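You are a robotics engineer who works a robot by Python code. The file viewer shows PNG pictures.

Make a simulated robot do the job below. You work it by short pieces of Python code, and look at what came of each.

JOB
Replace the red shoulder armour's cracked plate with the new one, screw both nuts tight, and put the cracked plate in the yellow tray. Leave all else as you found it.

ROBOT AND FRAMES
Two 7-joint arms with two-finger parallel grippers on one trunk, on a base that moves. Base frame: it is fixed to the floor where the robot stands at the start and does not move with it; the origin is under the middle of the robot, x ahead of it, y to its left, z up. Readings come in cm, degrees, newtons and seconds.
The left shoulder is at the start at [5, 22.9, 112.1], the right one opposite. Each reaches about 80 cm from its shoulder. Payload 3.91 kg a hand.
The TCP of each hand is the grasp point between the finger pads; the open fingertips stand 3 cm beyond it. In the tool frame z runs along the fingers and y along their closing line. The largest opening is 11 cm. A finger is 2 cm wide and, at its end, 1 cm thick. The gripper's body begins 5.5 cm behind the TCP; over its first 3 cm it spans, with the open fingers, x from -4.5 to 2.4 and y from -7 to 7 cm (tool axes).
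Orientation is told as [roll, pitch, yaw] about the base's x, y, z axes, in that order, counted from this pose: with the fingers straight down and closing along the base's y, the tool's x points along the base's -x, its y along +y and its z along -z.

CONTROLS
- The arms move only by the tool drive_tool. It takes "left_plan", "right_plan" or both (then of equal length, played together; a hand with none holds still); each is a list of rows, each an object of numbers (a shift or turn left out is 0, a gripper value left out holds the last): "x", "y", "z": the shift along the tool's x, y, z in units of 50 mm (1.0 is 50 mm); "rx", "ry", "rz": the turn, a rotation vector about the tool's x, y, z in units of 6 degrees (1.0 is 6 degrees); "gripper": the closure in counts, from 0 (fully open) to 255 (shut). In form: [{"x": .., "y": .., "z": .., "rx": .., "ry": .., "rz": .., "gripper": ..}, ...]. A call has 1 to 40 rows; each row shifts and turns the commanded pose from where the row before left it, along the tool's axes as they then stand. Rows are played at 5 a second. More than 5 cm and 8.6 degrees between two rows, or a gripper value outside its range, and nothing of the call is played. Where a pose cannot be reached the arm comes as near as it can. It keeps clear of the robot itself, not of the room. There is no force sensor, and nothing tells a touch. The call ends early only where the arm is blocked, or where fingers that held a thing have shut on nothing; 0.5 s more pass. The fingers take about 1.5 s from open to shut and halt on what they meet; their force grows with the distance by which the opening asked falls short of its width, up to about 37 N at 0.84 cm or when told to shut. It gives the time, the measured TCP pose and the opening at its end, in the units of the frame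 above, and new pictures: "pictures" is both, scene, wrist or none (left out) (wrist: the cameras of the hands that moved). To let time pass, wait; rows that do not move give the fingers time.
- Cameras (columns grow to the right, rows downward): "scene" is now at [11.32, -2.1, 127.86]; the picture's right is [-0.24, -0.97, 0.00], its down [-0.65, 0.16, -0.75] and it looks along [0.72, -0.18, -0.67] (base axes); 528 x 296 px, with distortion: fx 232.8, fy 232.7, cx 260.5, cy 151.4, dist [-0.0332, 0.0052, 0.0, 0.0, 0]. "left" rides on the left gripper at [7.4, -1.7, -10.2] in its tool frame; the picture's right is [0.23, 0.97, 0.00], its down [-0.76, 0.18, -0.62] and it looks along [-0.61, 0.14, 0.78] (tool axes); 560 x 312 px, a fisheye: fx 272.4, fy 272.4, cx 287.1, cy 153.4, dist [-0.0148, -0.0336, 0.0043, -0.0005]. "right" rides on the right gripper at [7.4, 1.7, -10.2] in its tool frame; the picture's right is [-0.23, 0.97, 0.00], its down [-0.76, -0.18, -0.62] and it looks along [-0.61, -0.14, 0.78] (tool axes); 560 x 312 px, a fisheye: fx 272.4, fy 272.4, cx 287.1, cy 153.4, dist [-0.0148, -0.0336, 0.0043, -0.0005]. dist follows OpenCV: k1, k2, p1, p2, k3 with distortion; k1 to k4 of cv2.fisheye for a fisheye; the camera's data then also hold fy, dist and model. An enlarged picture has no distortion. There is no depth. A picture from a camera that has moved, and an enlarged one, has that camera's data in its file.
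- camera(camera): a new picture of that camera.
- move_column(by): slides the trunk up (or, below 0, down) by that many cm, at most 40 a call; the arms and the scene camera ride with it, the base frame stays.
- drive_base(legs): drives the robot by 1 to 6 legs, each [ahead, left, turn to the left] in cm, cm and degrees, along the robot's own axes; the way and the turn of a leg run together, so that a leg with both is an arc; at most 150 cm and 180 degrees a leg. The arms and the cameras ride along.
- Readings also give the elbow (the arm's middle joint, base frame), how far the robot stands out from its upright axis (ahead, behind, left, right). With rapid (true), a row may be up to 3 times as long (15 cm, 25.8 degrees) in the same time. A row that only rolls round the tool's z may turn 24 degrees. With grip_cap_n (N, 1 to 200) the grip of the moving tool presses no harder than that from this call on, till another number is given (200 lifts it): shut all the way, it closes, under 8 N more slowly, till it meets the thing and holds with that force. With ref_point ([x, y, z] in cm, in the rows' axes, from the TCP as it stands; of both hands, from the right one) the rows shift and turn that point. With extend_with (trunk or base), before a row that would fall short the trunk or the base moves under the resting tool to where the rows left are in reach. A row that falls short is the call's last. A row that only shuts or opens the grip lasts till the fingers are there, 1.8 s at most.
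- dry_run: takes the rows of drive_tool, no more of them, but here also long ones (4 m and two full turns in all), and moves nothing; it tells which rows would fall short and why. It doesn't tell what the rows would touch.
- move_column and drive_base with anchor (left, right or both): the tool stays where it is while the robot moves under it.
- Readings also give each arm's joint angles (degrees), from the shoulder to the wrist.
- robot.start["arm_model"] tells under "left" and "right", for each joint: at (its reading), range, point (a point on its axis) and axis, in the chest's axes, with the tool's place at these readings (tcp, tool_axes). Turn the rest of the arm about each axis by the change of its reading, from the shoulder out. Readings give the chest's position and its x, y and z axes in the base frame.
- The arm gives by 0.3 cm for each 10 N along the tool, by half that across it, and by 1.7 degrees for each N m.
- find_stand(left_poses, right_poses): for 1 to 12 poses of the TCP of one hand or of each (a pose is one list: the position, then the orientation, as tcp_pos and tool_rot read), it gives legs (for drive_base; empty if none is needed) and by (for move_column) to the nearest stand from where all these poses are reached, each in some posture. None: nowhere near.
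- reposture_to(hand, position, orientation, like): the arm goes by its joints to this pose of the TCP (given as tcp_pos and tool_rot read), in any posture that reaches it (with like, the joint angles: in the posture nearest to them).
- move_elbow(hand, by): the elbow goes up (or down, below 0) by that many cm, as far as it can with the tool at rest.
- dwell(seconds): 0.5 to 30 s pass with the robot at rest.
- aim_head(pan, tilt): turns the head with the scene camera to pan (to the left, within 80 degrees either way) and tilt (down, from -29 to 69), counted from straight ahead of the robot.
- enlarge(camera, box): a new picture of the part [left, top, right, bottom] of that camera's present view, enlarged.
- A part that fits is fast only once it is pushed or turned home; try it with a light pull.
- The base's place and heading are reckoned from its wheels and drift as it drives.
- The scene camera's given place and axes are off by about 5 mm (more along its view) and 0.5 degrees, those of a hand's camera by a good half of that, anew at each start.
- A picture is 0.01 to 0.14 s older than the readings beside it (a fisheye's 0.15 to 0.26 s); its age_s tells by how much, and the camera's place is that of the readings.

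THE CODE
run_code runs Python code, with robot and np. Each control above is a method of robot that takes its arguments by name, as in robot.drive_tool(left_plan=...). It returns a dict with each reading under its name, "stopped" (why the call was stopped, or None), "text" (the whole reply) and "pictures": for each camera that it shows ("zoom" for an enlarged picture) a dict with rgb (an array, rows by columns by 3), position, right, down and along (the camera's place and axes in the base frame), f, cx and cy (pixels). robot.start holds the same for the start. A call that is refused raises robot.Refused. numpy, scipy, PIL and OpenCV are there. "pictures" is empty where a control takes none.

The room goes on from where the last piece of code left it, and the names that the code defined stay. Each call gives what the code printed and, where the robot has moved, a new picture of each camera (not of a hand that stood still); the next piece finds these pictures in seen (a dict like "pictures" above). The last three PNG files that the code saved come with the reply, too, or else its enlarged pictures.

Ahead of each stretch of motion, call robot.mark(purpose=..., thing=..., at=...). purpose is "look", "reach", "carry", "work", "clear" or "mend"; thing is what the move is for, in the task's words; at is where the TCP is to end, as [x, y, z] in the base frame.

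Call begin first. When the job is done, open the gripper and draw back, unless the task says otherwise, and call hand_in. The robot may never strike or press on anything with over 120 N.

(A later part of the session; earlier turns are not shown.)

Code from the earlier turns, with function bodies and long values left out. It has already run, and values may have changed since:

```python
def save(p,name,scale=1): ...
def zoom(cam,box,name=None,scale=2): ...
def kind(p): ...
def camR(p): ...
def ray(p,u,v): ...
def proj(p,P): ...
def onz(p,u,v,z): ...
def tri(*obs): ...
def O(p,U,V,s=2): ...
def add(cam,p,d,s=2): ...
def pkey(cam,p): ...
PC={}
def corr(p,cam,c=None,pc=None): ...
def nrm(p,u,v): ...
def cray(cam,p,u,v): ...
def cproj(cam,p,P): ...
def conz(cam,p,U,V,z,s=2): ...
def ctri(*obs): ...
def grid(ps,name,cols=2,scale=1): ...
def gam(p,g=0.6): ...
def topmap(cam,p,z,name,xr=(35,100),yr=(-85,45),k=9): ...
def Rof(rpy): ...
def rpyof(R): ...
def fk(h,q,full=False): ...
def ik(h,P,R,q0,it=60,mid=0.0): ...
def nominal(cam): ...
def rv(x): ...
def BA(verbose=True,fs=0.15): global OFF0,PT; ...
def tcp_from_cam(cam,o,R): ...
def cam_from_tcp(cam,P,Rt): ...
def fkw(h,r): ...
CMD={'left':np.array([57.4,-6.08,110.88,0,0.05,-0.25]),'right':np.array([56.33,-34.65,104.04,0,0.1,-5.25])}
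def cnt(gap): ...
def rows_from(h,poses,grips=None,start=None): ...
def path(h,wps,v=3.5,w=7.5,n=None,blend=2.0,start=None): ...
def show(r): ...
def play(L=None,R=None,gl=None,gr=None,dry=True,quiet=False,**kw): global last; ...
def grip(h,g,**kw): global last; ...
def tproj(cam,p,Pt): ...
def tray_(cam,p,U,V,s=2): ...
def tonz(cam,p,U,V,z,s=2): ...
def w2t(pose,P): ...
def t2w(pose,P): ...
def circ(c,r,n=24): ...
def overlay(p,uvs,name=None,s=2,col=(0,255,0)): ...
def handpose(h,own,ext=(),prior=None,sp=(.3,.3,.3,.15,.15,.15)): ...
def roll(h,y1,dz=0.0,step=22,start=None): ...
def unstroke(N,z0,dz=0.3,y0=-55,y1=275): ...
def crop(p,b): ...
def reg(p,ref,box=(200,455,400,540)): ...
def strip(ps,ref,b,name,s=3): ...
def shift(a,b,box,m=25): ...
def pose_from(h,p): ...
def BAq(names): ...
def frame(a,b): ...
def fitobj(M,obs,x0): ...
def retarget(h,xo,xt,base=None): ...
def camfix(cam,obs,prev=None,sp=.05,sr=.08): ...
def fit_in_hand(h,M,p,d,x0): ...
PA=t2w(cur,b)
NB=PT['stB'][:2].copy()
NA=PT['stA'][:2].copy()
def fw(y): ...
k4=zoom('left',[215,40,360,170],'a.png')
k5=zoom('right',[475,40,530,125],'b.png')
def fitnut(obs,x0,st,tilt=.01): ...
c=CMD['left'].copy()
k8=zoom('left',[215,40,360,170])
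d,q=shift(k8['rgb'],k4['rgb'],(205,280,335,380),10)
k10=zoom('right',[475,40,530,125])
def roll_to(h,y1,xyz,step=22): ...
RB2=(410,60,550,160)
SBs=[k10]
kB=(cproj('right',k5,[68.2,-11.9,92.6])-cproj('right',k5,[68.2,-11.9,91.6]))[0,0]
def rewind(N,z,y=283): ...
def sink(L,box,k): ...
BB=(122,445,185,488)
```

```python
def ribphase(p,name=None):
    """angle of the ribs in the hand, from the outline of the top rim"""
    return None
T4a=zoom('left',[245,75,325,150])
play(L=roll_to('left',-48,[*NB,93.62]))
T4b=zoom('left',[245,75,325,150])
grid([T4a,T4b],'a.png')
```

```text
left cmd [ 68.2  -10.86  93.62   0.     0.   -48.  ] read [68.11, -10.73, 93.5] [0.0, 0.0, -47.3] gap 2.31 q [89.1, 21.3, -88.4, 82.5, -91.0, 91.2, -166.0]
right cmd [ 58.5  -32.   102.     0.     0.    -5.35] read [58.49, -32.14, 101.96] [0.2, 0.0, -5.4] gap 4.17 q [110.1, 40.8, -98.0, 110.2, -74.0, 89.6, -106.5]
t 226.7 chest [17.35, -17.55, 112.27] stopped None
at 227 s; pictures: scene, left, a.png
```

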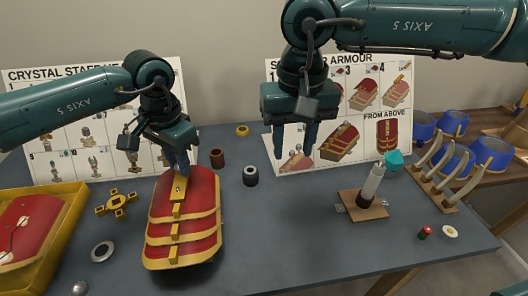

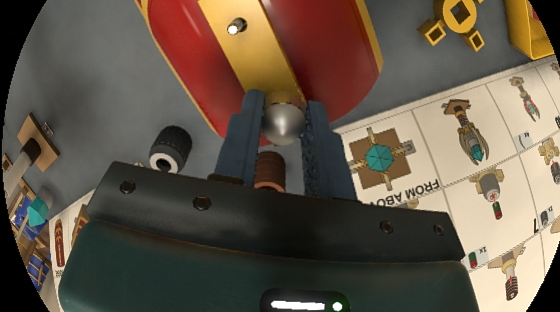

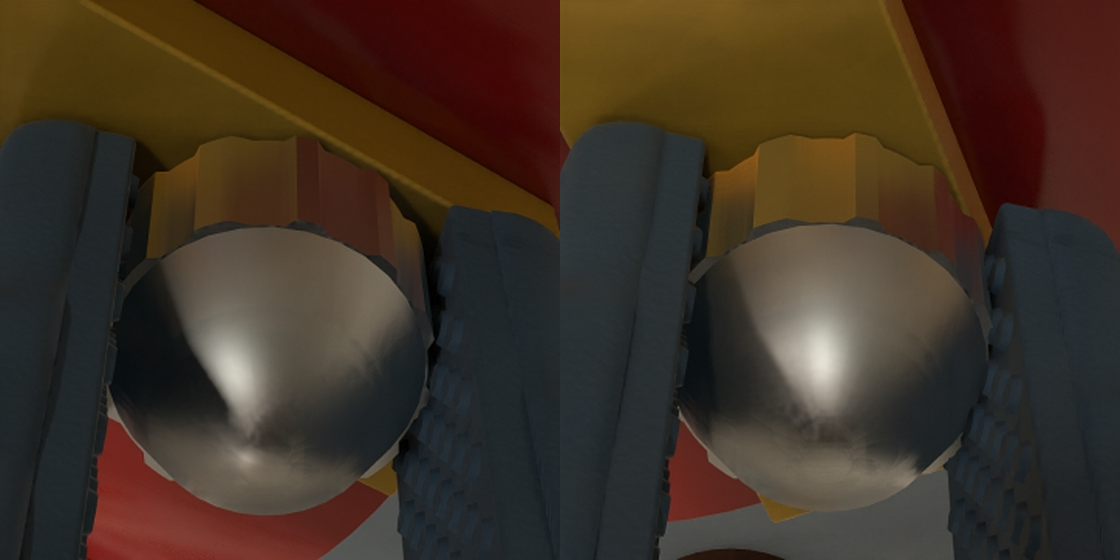

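```python
rewind(NB,93.68,y=132)
def turn(deg,step=8):
    c=CMD['left'].copy(); n=int(np.ceil(deg/step)); p=[c+[0,0,0,0,0,-deg*(i+1)/n] for i in range(n)]
    try: play(L=p,quiet=True)
    except RuntimeError as e: print(e)
    lag=(last['left_tool_rot'][2]-CMD['left'][5]+180)%360-180; print('yaw',CMD['left'][5],'lag',round(lag,2),'gap',last['left_finger_gap'],last['left_tcp_pos'],last['left_joint angles'][6],last['stopped']); return lag
TT=[zoom('left',[245,75,325,150])]
for i in range(3):
    lag=turn(20); TT.append(zoom('left',[245,75,325,150]))
    if lag>0.5 or last['stopped']: break
grid(TT,'a.png')
```

```text
grip left gap 3.63 [68.12, -10.73, 93.51] [0.1, 0.0, -48.0] None
grip left gap 2.32 [68.14, -10.76, 93.51] [-0.1, -0.1, 132.4] None
yaw 112.0 lag 0.4 gap 2.31 [68.14, -10.76, 93.51] -6.1 None
yaw 92.0 lag 0.6 gap 2.31 [68.14, -10.76, 93.5] -25.9 None
at 232 s; pictures: scene, left, a.png
```

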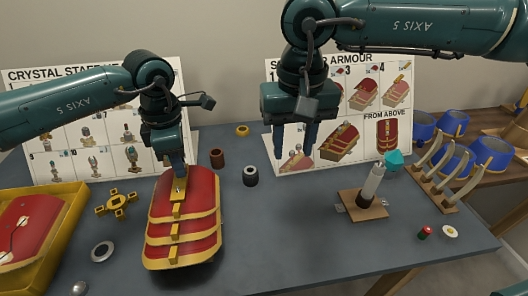

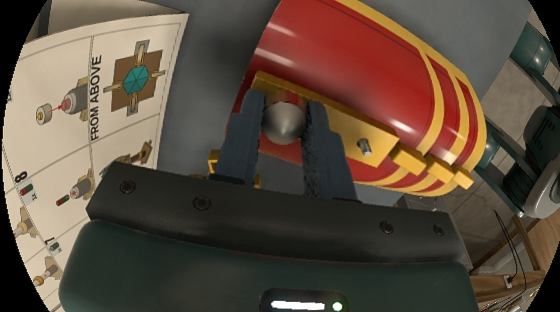

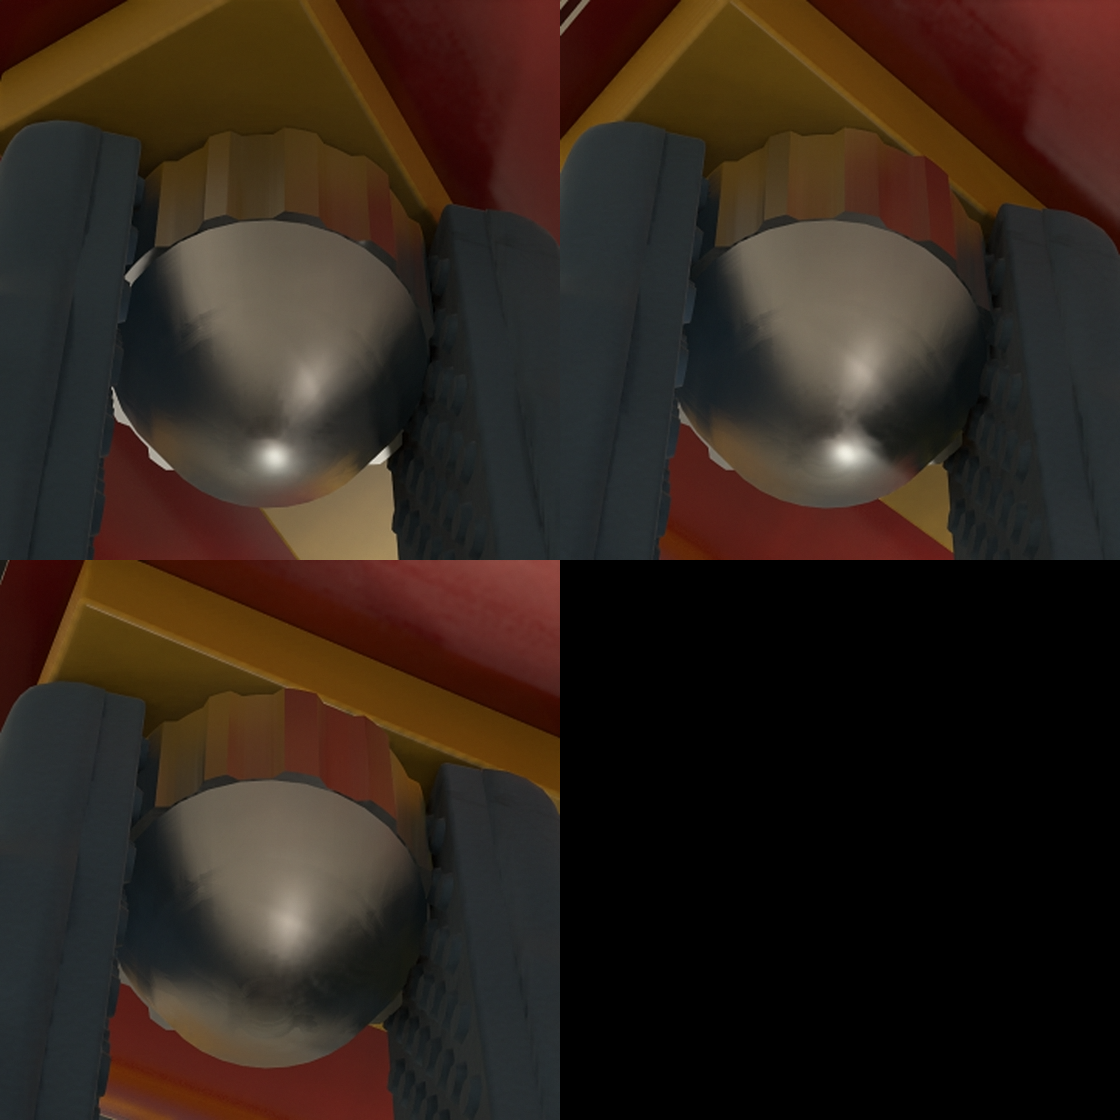

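```python
TT=TT[-1:]
for i in range(3):
    lag=turn(40,10); TT.append(zoom('left',[245,75,325,150]))
    if lag>1.1 or last['stopped'] or abs(last['left_finger_gap']-2.31)>0.04: break
grid(TT,'a.png')
```

```text
yaw 52.0 lag 0.6 gap 2.31 [68.13, -10.76, 93.5] -66.0 None
yaw 12.0 lag 0.5 gap 2.31 [68.13, -10.75, 93.5] -106.1 None
yaw -28.0 lag 0.6 gap 2.31 [68.15, -10.88, 93.45] -146.1 None
at 236 s; pictures: scene, left, a.png
```

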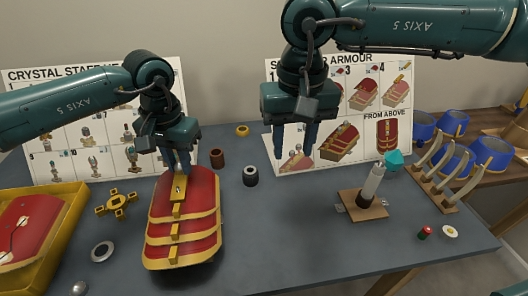

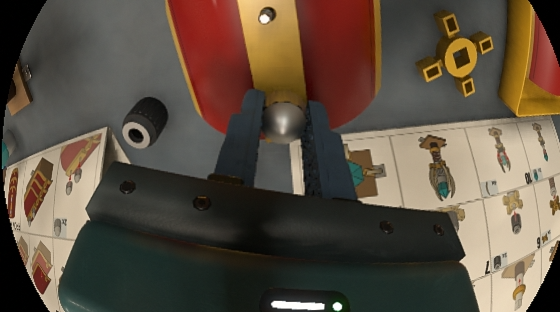

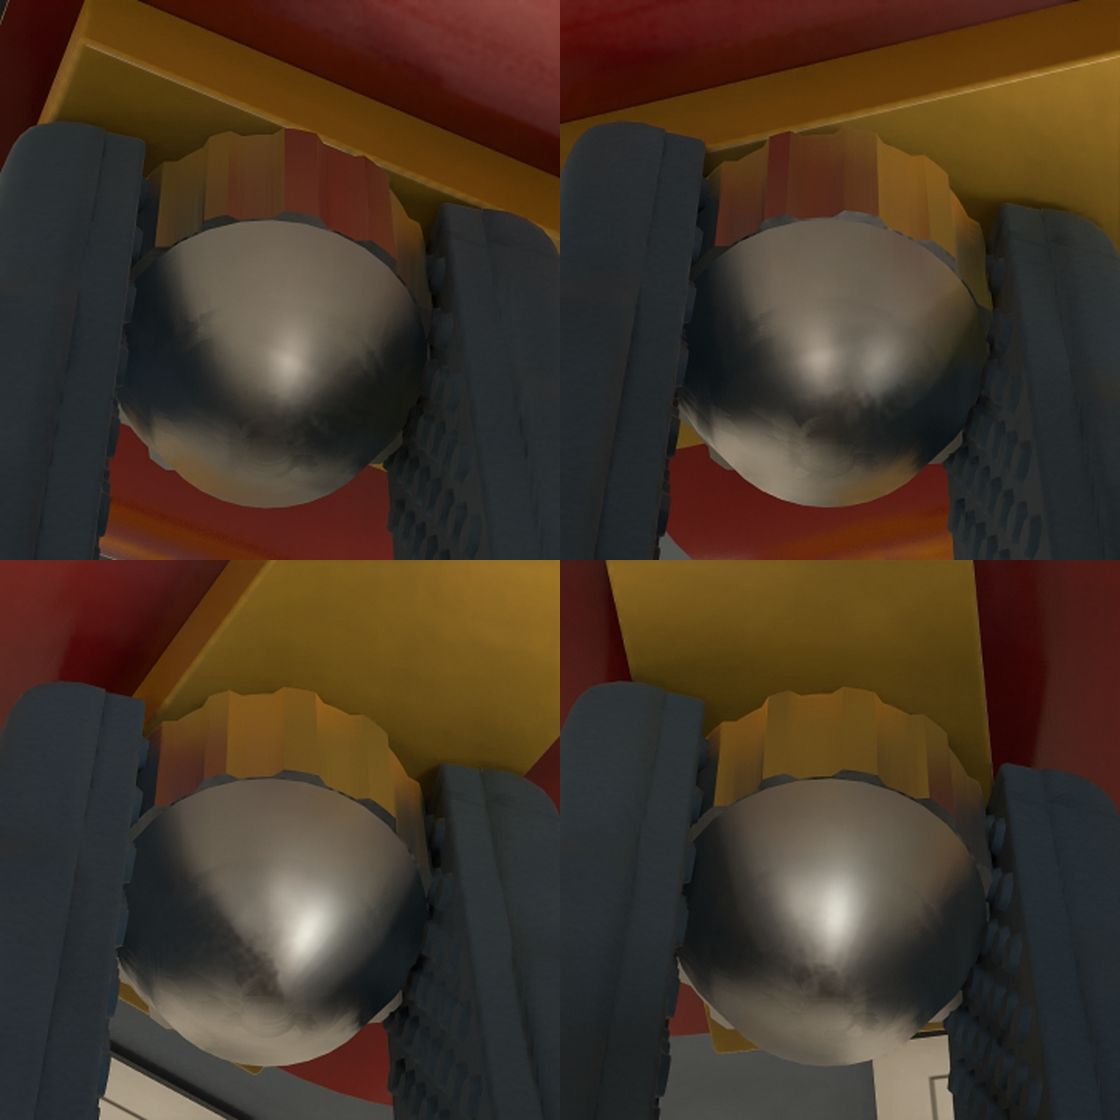

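```python
lag=turn(20,10); z1=zoom('left',[245,75,325,150],'a.png',1)
if lag<1.0 and abs(last['left_finger_gap']-2.31)<0.04:
    rewind(NB,93.66); s=sink(SBs,BB,kB); print(last['left_tool_rot'])
    save(SBs[-1],'b.png',2)
```

```text
yaw -48.0 lag 0.5 gap 2.31 [68.16, -10.88, 93.45] -166.0 None
grip left gap 3.6 [68.11, -10.84, 93.45] [0.0, -0.2, -47.8] None
grip left gap 2.48 [68.16, -10.91, 93.47] [0.1, 0.2, -76.8] None
sunk in all [-0.397 -0.238] 0.98
[0.1, 0.2, -76.8]
at 242 s; pictures: scene, left, a.png, b.png
```

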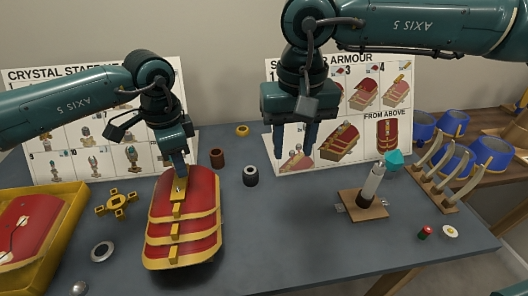

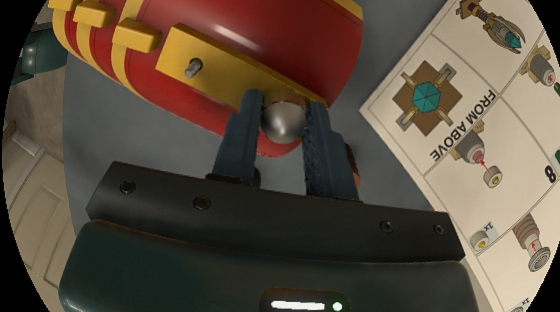

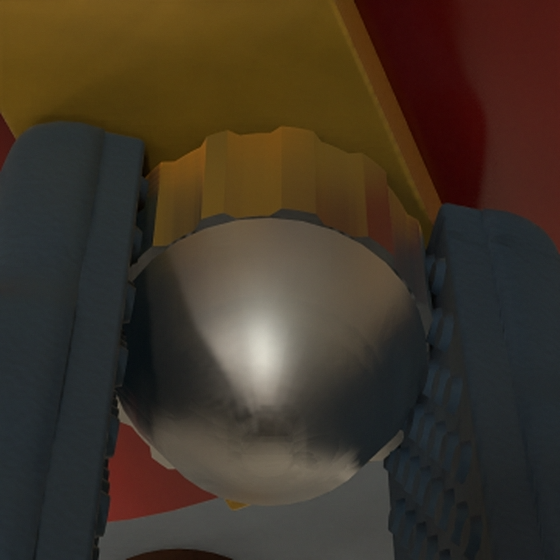

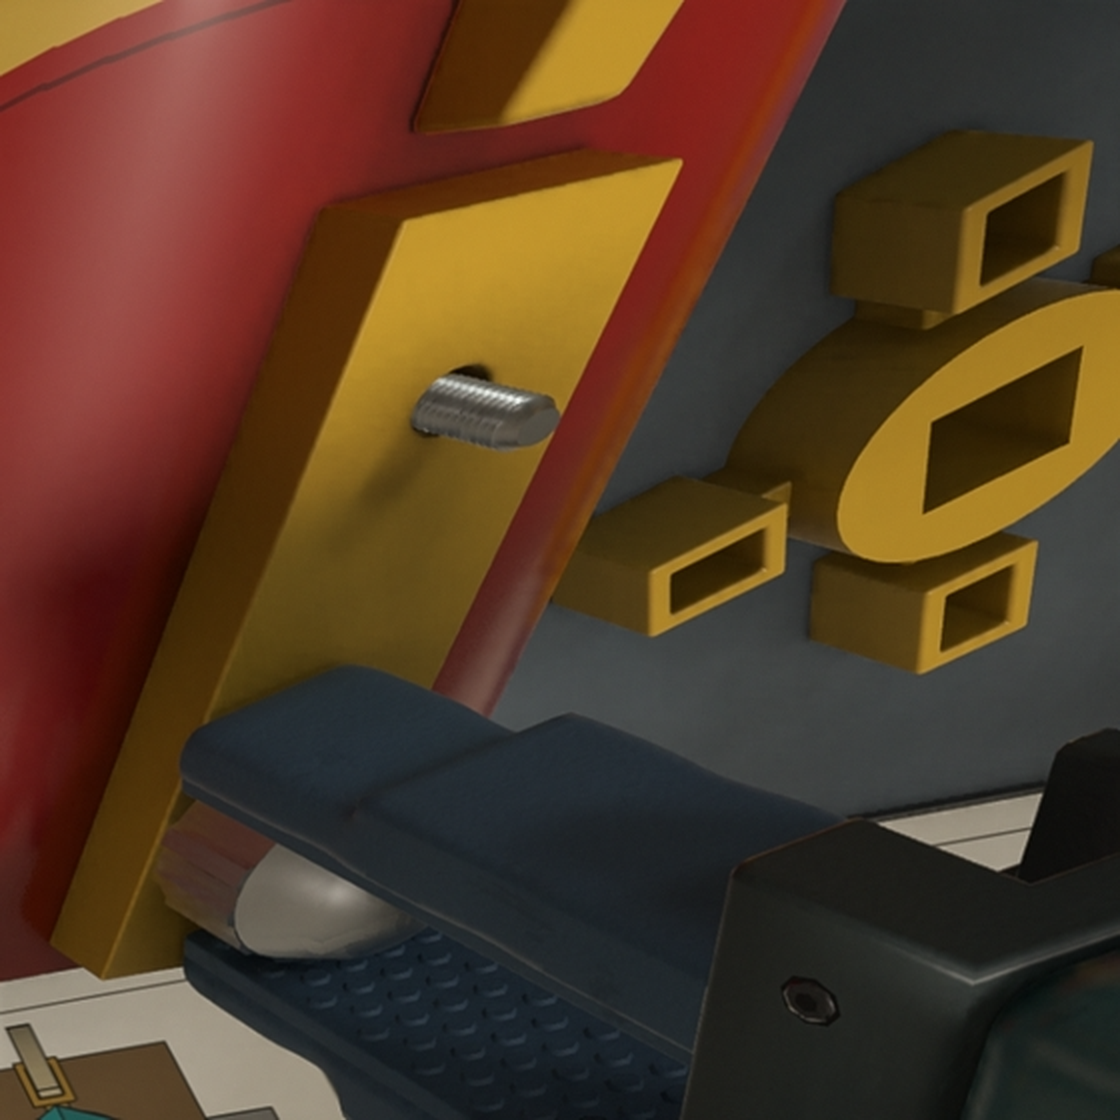

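```python
TT=[zoom('left',[245,75,325,150])]; g0=last['left_finger_gap']
for i in range(3):
    lag=turn(40,10); TT.append(zoom('left',[245,75,325,150]))
    if lag>1.1 or last['stopped'] or abs(last['left_finger_gap']-g0)>0.06: break
grid(TT,'a.png')
```

```text
yaw 243.0 lag 0.7 gap 2.5 [68.15, -10.91, 93.47] 125.1 None
yaw 203.0 lag 0.8 gap 2.49 [68.2, -10.87, 93.47] 85.1 None
yaw 163.0 lag 0.8 gap 2.46 [68.2, -10.9, 93.47] 45.3 None
at 245 s; pictures: scene, left, a.png
```

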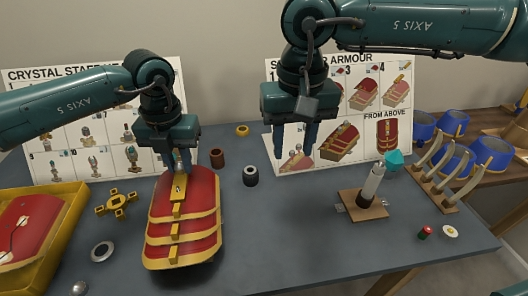

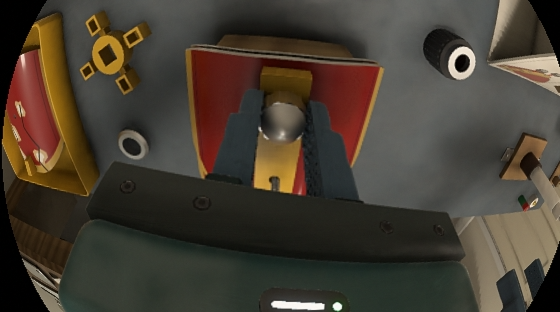

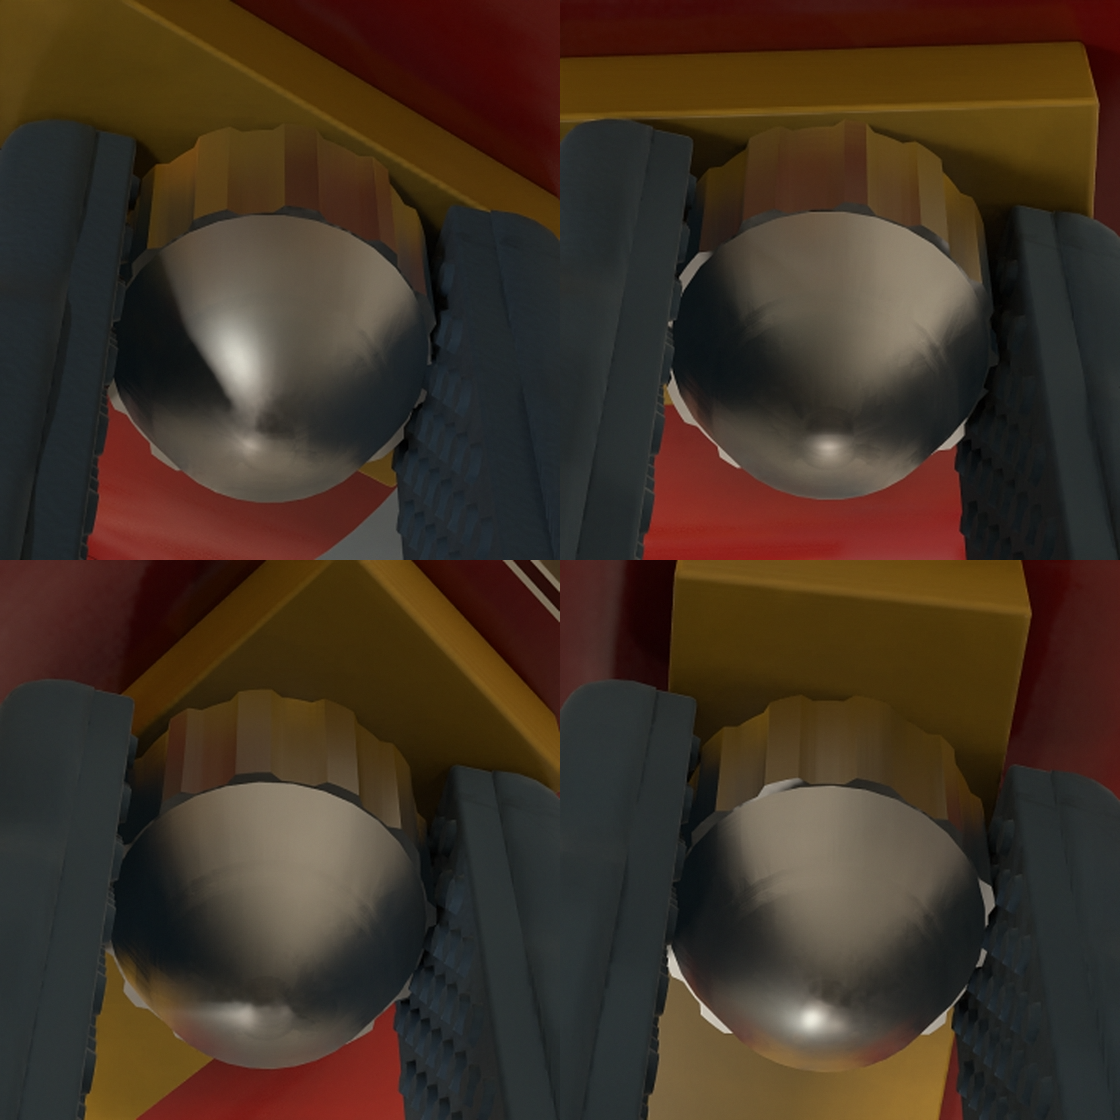

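```python
robot.mark(purpose='clear',thing='rear nut',at=[*NB,98])
grip('left',cnt(3.9))
c=CMD['left'].copy(); YA=197.5
robot.mark(purpose='reach',thing='front nut',at=[PA[0],PA[1],83.2])
play(L=path('left',[c+[0,0,5.5,0,0,0],[54,7,96,0,0,YA],[PA[0],PA[1],90,0,0,YA],[PA[0],PA[1],87,0,0,YA]]))
k0=zoom('left',[215,20,360,170]); overlay(k0,[tproj('left',k0,circ([0,0,last['left_tcp_pos'][2]-81.28],1.3))],'a.png')
f1=zoom('right',[475,40,530,125],'b.png')
```

```text
grip left gap 3.95 [68.2, -10.89, 93.46] [0.0, 0.0, 163.4] None
left cmd [ 51.91   9.92  87.     0.     0.   197.5 ] read [51.8, 9.7, 86.63] [0.2, 0.0, -162.5] gap 3.95 q [81.9, 71.0, -94.9, 127.9, -99.8, 81.6, 75.4]
right cmd [ 58.5  -32.   102.     0.     0.    -5.35] read [58.48, -32.18, 101.99] [0.2, 0.0, -5.4] gap 4.17 q [110.0, 40.8, -97.6, 110.2, -74.0, 89.9, -106.5]
t 249.1 chest [17.35, -17.57, 112.16] stopped None
at 249 s; pictures: scene, left, a.png, b.png
```

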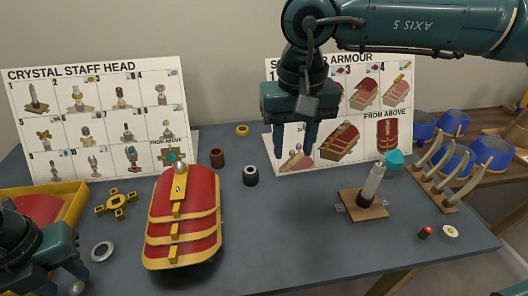

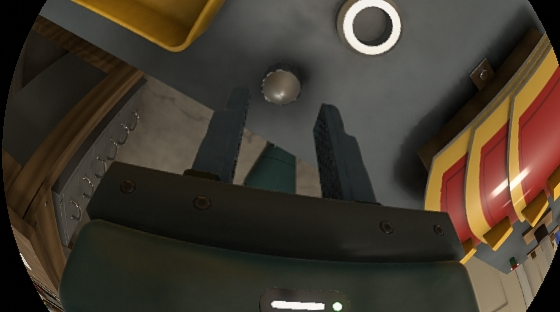

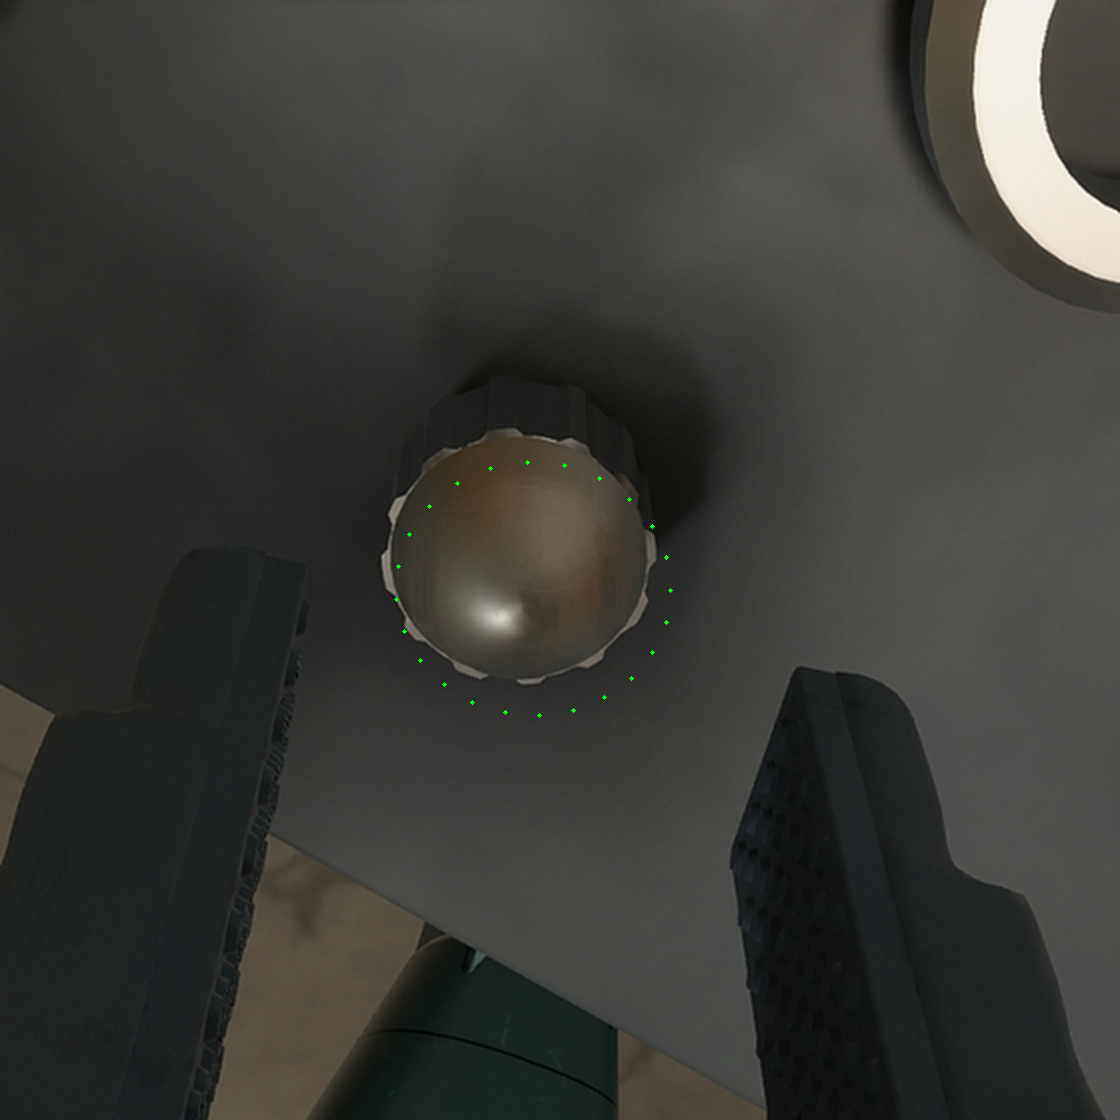

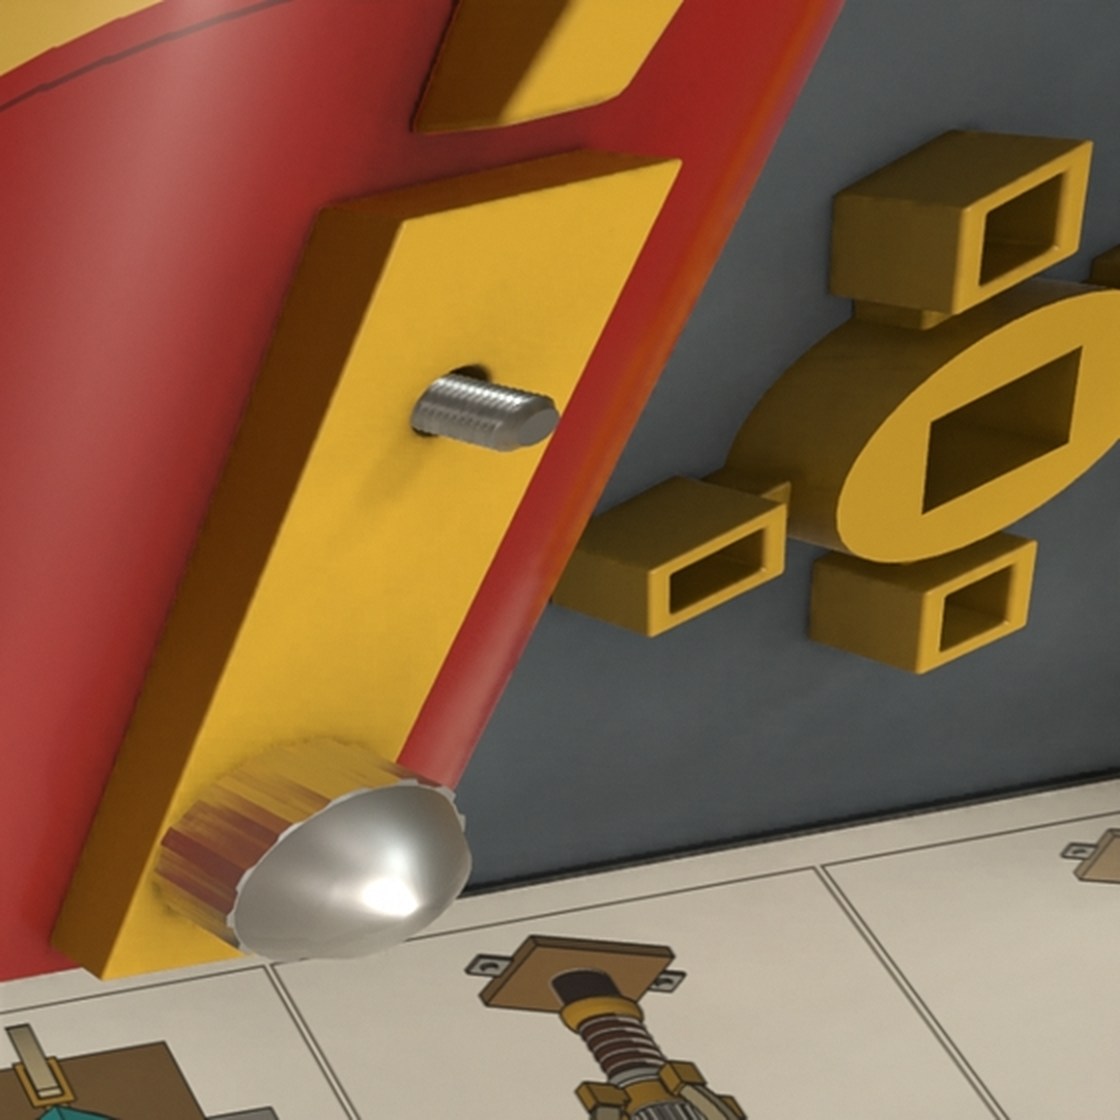

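```python
a=tonz('left',k0,519,556,86.7-81.28); d=Rof([0,0,YA])@a; print(a,d)
CMD['left'][2]-=0.22
c=CMD['left'].copy(); c[:2]+=d[:2]*0.85; c[2]=83.15
play(L=path('left',[c],v=1.3))
k2=zoom('left',[215,40,360,170]); overlay(k2,[tproj('left',k2,circ([0,0,1.8],1.3))],'a.png');
```

```text
[ 0.32  -0.208  5.42 ] [ 0.24264262  0.29459898 -5.42      ]
left cmd [ 52.12  10.17  83.15   0.     0.   197.5 ] read [52.09, 10.07, 83.07] [0.2, 0.0, -162.5] gap 3.95 q [77.3, 70.0, -97.0, 125.3, -104.7, 77.0, 75.0]
right cmd [ 58.5  -32.   102.     0.     0.    -5.35] read [58.48, -32.17, 102.01] [0.2, 0.0, -5.4] gap 4.17 q [110.0, 40.8, -97.6, 110.2, -74.0, 90.0, -106.5]
t 250.4 chest [17.34, -17.57, 112.16] stopped None
at 250 s; pictures: scene, left, a.png
```

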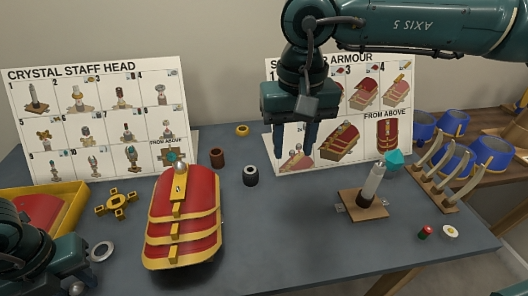

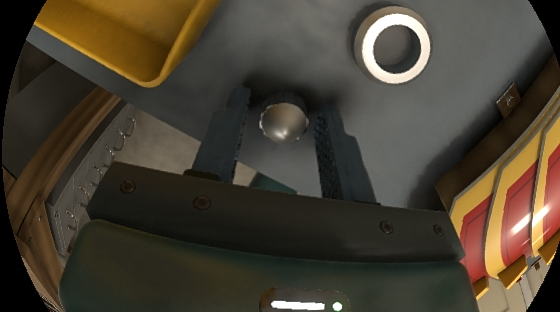

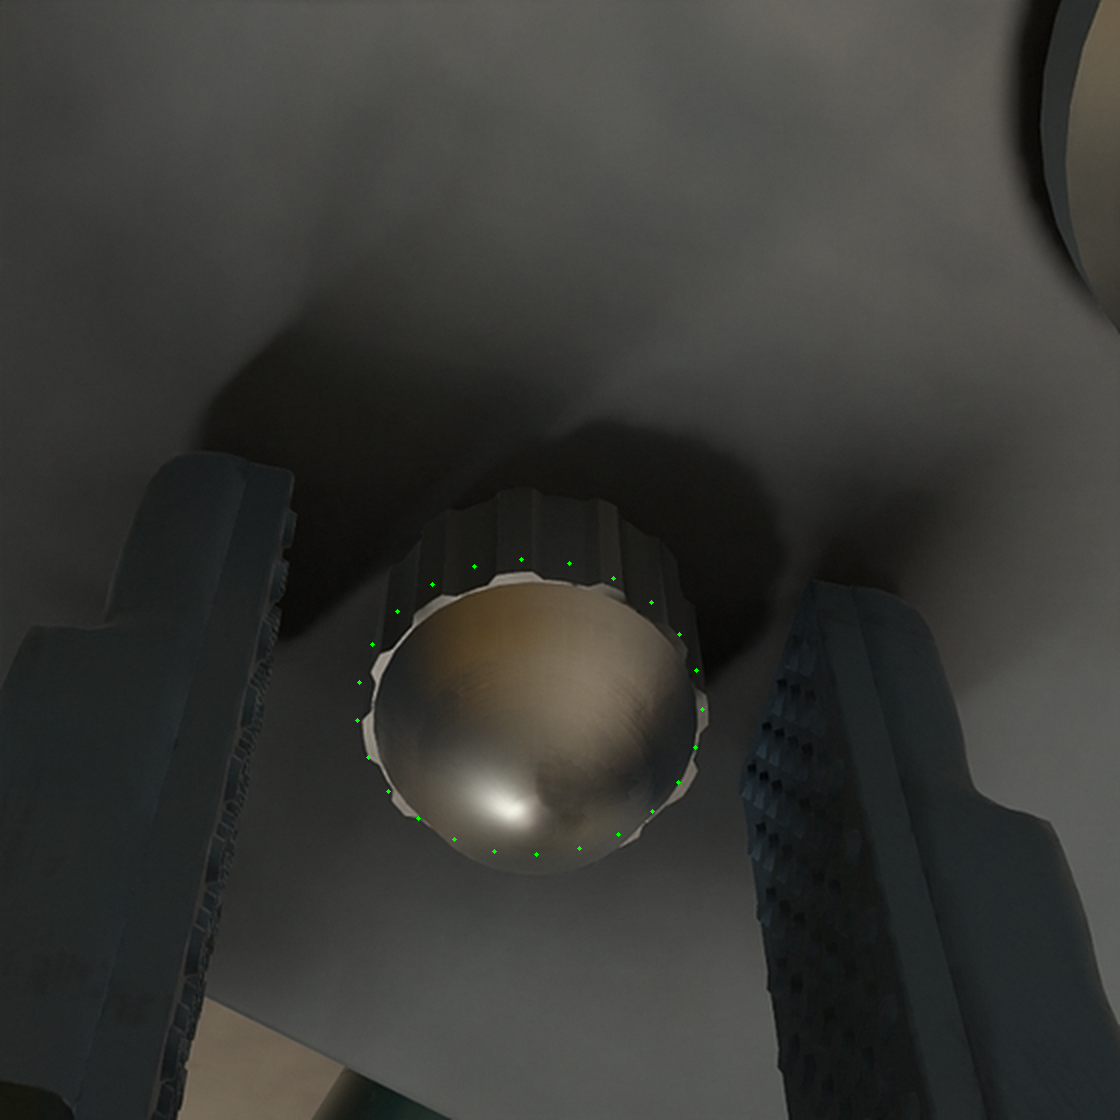

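```python
grip('left',255)
t=NA-0.1*fw(275)
robot.mark(purpose='carry',thing='front nut',at=[*NA,93.9])
c=CMD['left'].copy()
play(L=path('left',[c+[0,0,6,0,0,0],[54,6,97,0,0,220],[*t,98.3,0,0,272],[*t,95.8,0,0,275]],w=8.3))
k4=zoom('left',[215,40,360,170],'a.png'); k5a=zoom('right',[475,40,530,125],'b.png'); k6=zoom('scene',[150,155,215,205]); k4w=zoom('left',[230,0,520,200],'c.png')
```

```text
grip left gap 2.31 [52.09, 10.07, 83.07] [0.2, 0.0, -162.5] None
left cmd [ 62.59 -10.25  95.8    0.     0.   275.  ] read [62.61, -10.17, 95.81] [0.5, 0.0, -85.0] gap 2.31 q [94.0, 27.0, -89.7, 98.1, -86.5, 91.5, 166.4]
right cmd [ 58.5  -32.   102.     0.     0.    -5.35] read [58.48, -32.16, 102.01] [0.2, 0.0, -5.4] gap 4.17 q [110.2, 40.7, -97.4, 110.0, -73.7, 90.2, -106.5]
t 254.4 chest [17.27, -17.62, 111.88] stopped None
at 254 s; pictures: scene, left, a.png, b.png, c.png
```

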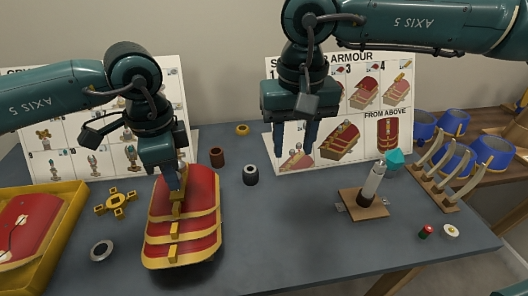

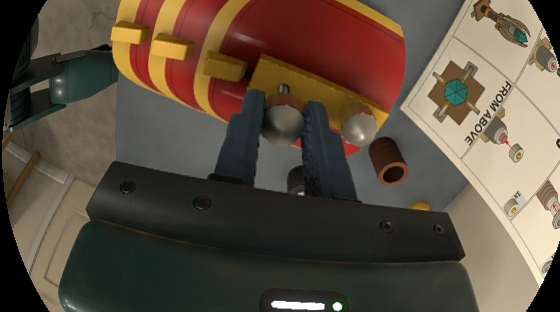

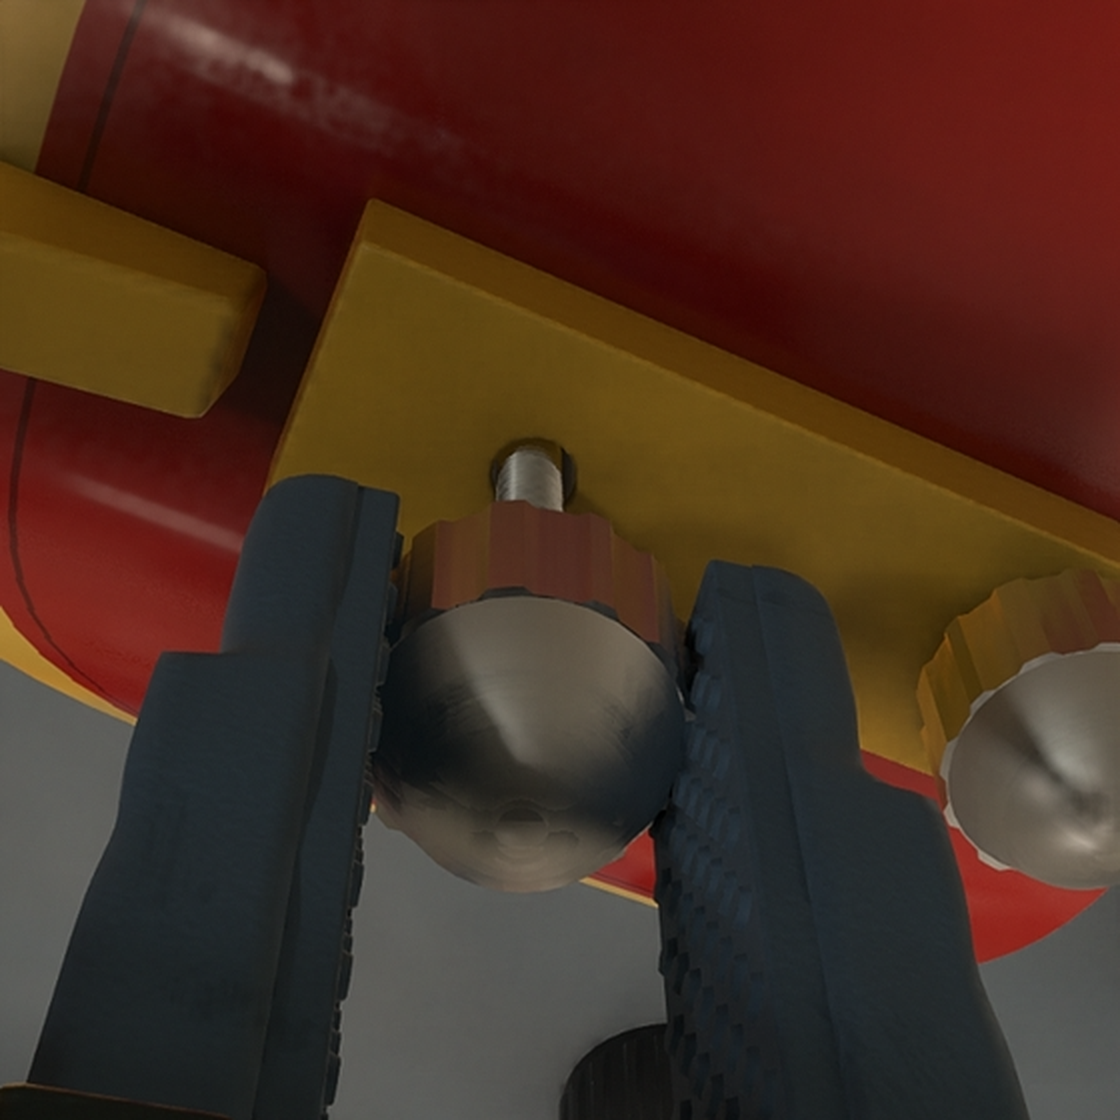

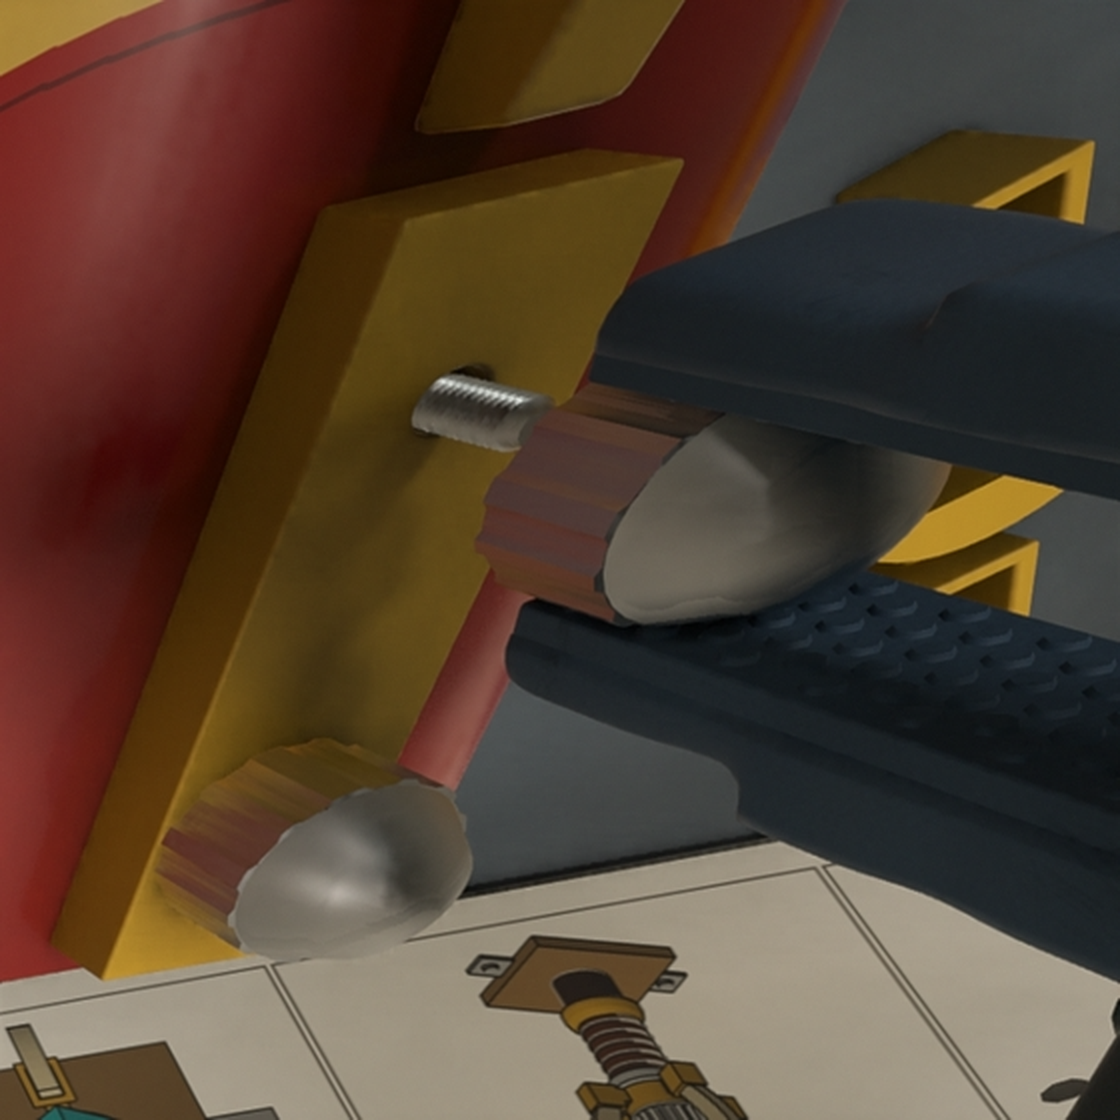

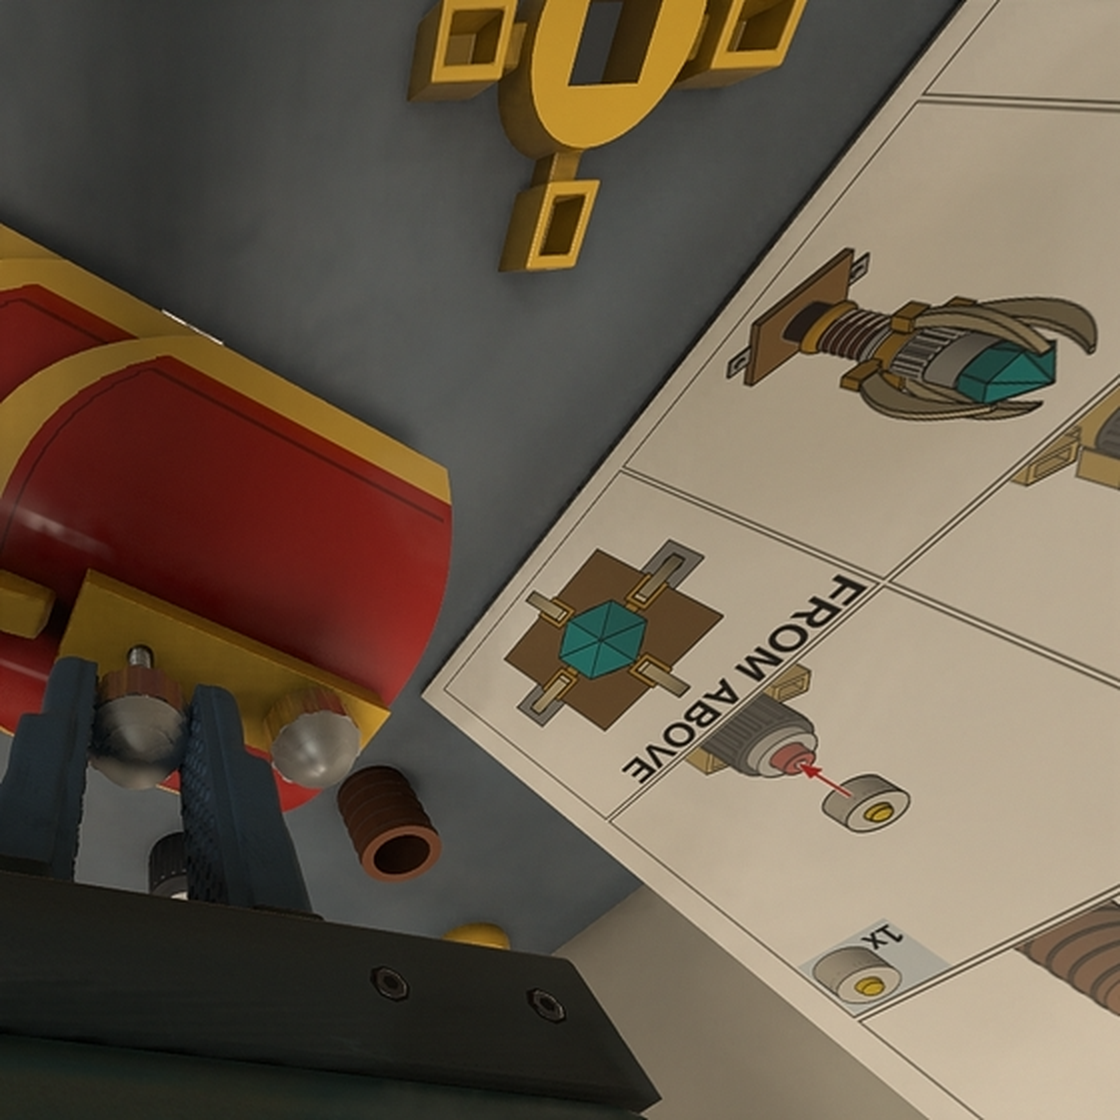

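```python
camfix('right',[(k5a,{k:(u+1,v) for k,(u,v) in {'stA':(542,420),'sqFR':(930,423),'sqFL':(1081,346),'sqBL':(1070,442),'sqBR':(922,514),'xF_tl':(1093,141),'xR_tb':(650,637),'xB_br':(918,675)}.items()})],k5,.08,.08)
PT['stAb']=np.r_[NA,90.22]
camfix('left',[(k4w,{'hex':(603,640),'brown':(400,853),'sqFR':(568,87),'sqBR':(638,84),'xR_tb':(574,267),'xR_tf':(529,268)}),(k4,{'stAb':(529,476)})],None,.15,.12)
xh=pose_from('left',k4)
xn=fitnut([('left',k4,0,1.3,[(440,522),(508,502),(594,515)]),('left',k4,1.4,1.22,[(450,610),(500,597),(560,600),(620,622),(660,660)]),('right',k5a,0,1.3,[(538,420),(497,476),(484,505),(477,548),(498,584)]),('right',k5a,1.4,1.22,[(690,440),(650,478),(618,526),(604,575),(617,612)])],[62.6,-10.3,92.6,0,0],'stA')
print(w2t(xh,xn[:3]))
PC[pkey('scene',k6)]=np.zeros(6)
overlay(k6,[cproj('scene',k6,circ(xn[:3],1.3)),cproj('scene',k6,circ(xn[:3]+[0,0,1.4],1.3)),cproj('scene',k6,circ([*NA,90.2],.3,8))],'a.png');
```

```text
right fix [-0.01 -0.03  0.01  0.04  0.01  0.05] [0.03 0.04 0.01 0.03 0.01 0.02 0.   0.02]
left fix [ 0.1  -0.13  0.17  0.01  0.11 -0.06] [0.07 0.02 0.03 0.02 0.02 0.06 0.06]
left [ 62.54 -10.35  96.1    0.24  -0.02 -84.93] minus cmd [  -0.04   -0.1     0.3     0.24   -0.02 -359.93]
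nut [ 62.63 -10.62  92.83  -0.52  -0.25] minus stud [ 0.04 -0.27  1.34] [ 0.02  0.01 -0.01  0.02  0.01 -0.01 -0.   -0.02 -0.   -0.01 -0.01  0.    0.03 -0.01  0.    0.    0.01  0.04 -0.01 -0.  ]
[[-0.27266078  0.05024351  3.27088314]]
at 254 s; pictures: a.png
```

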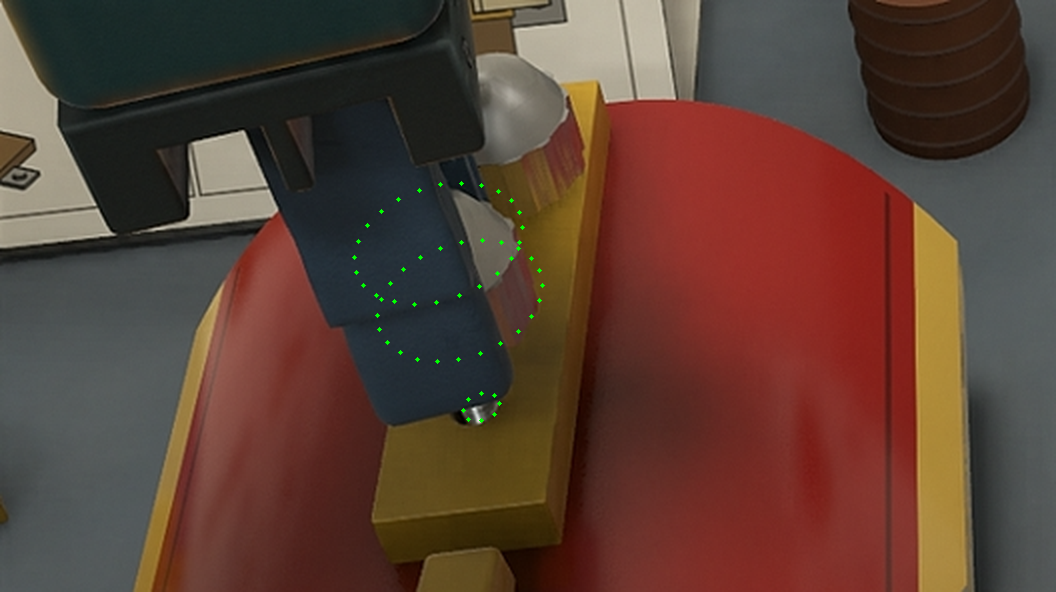

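```python
print(CMD)
a=zoom('right',[440,20,560,140]); b=zoom('left',[200,40,380,200])
grid([a,b],'a.png')
```

```text
{'left': array([ 62.58708087, -10.24709065,  95.8       ,   0.        ,   0.        , 275.        ]), 'right': array([ 58.5 , -32.  , 102.  ,   0.  ,   0.  ,  -5.35])}
at 254 s; pictures: a.png
```

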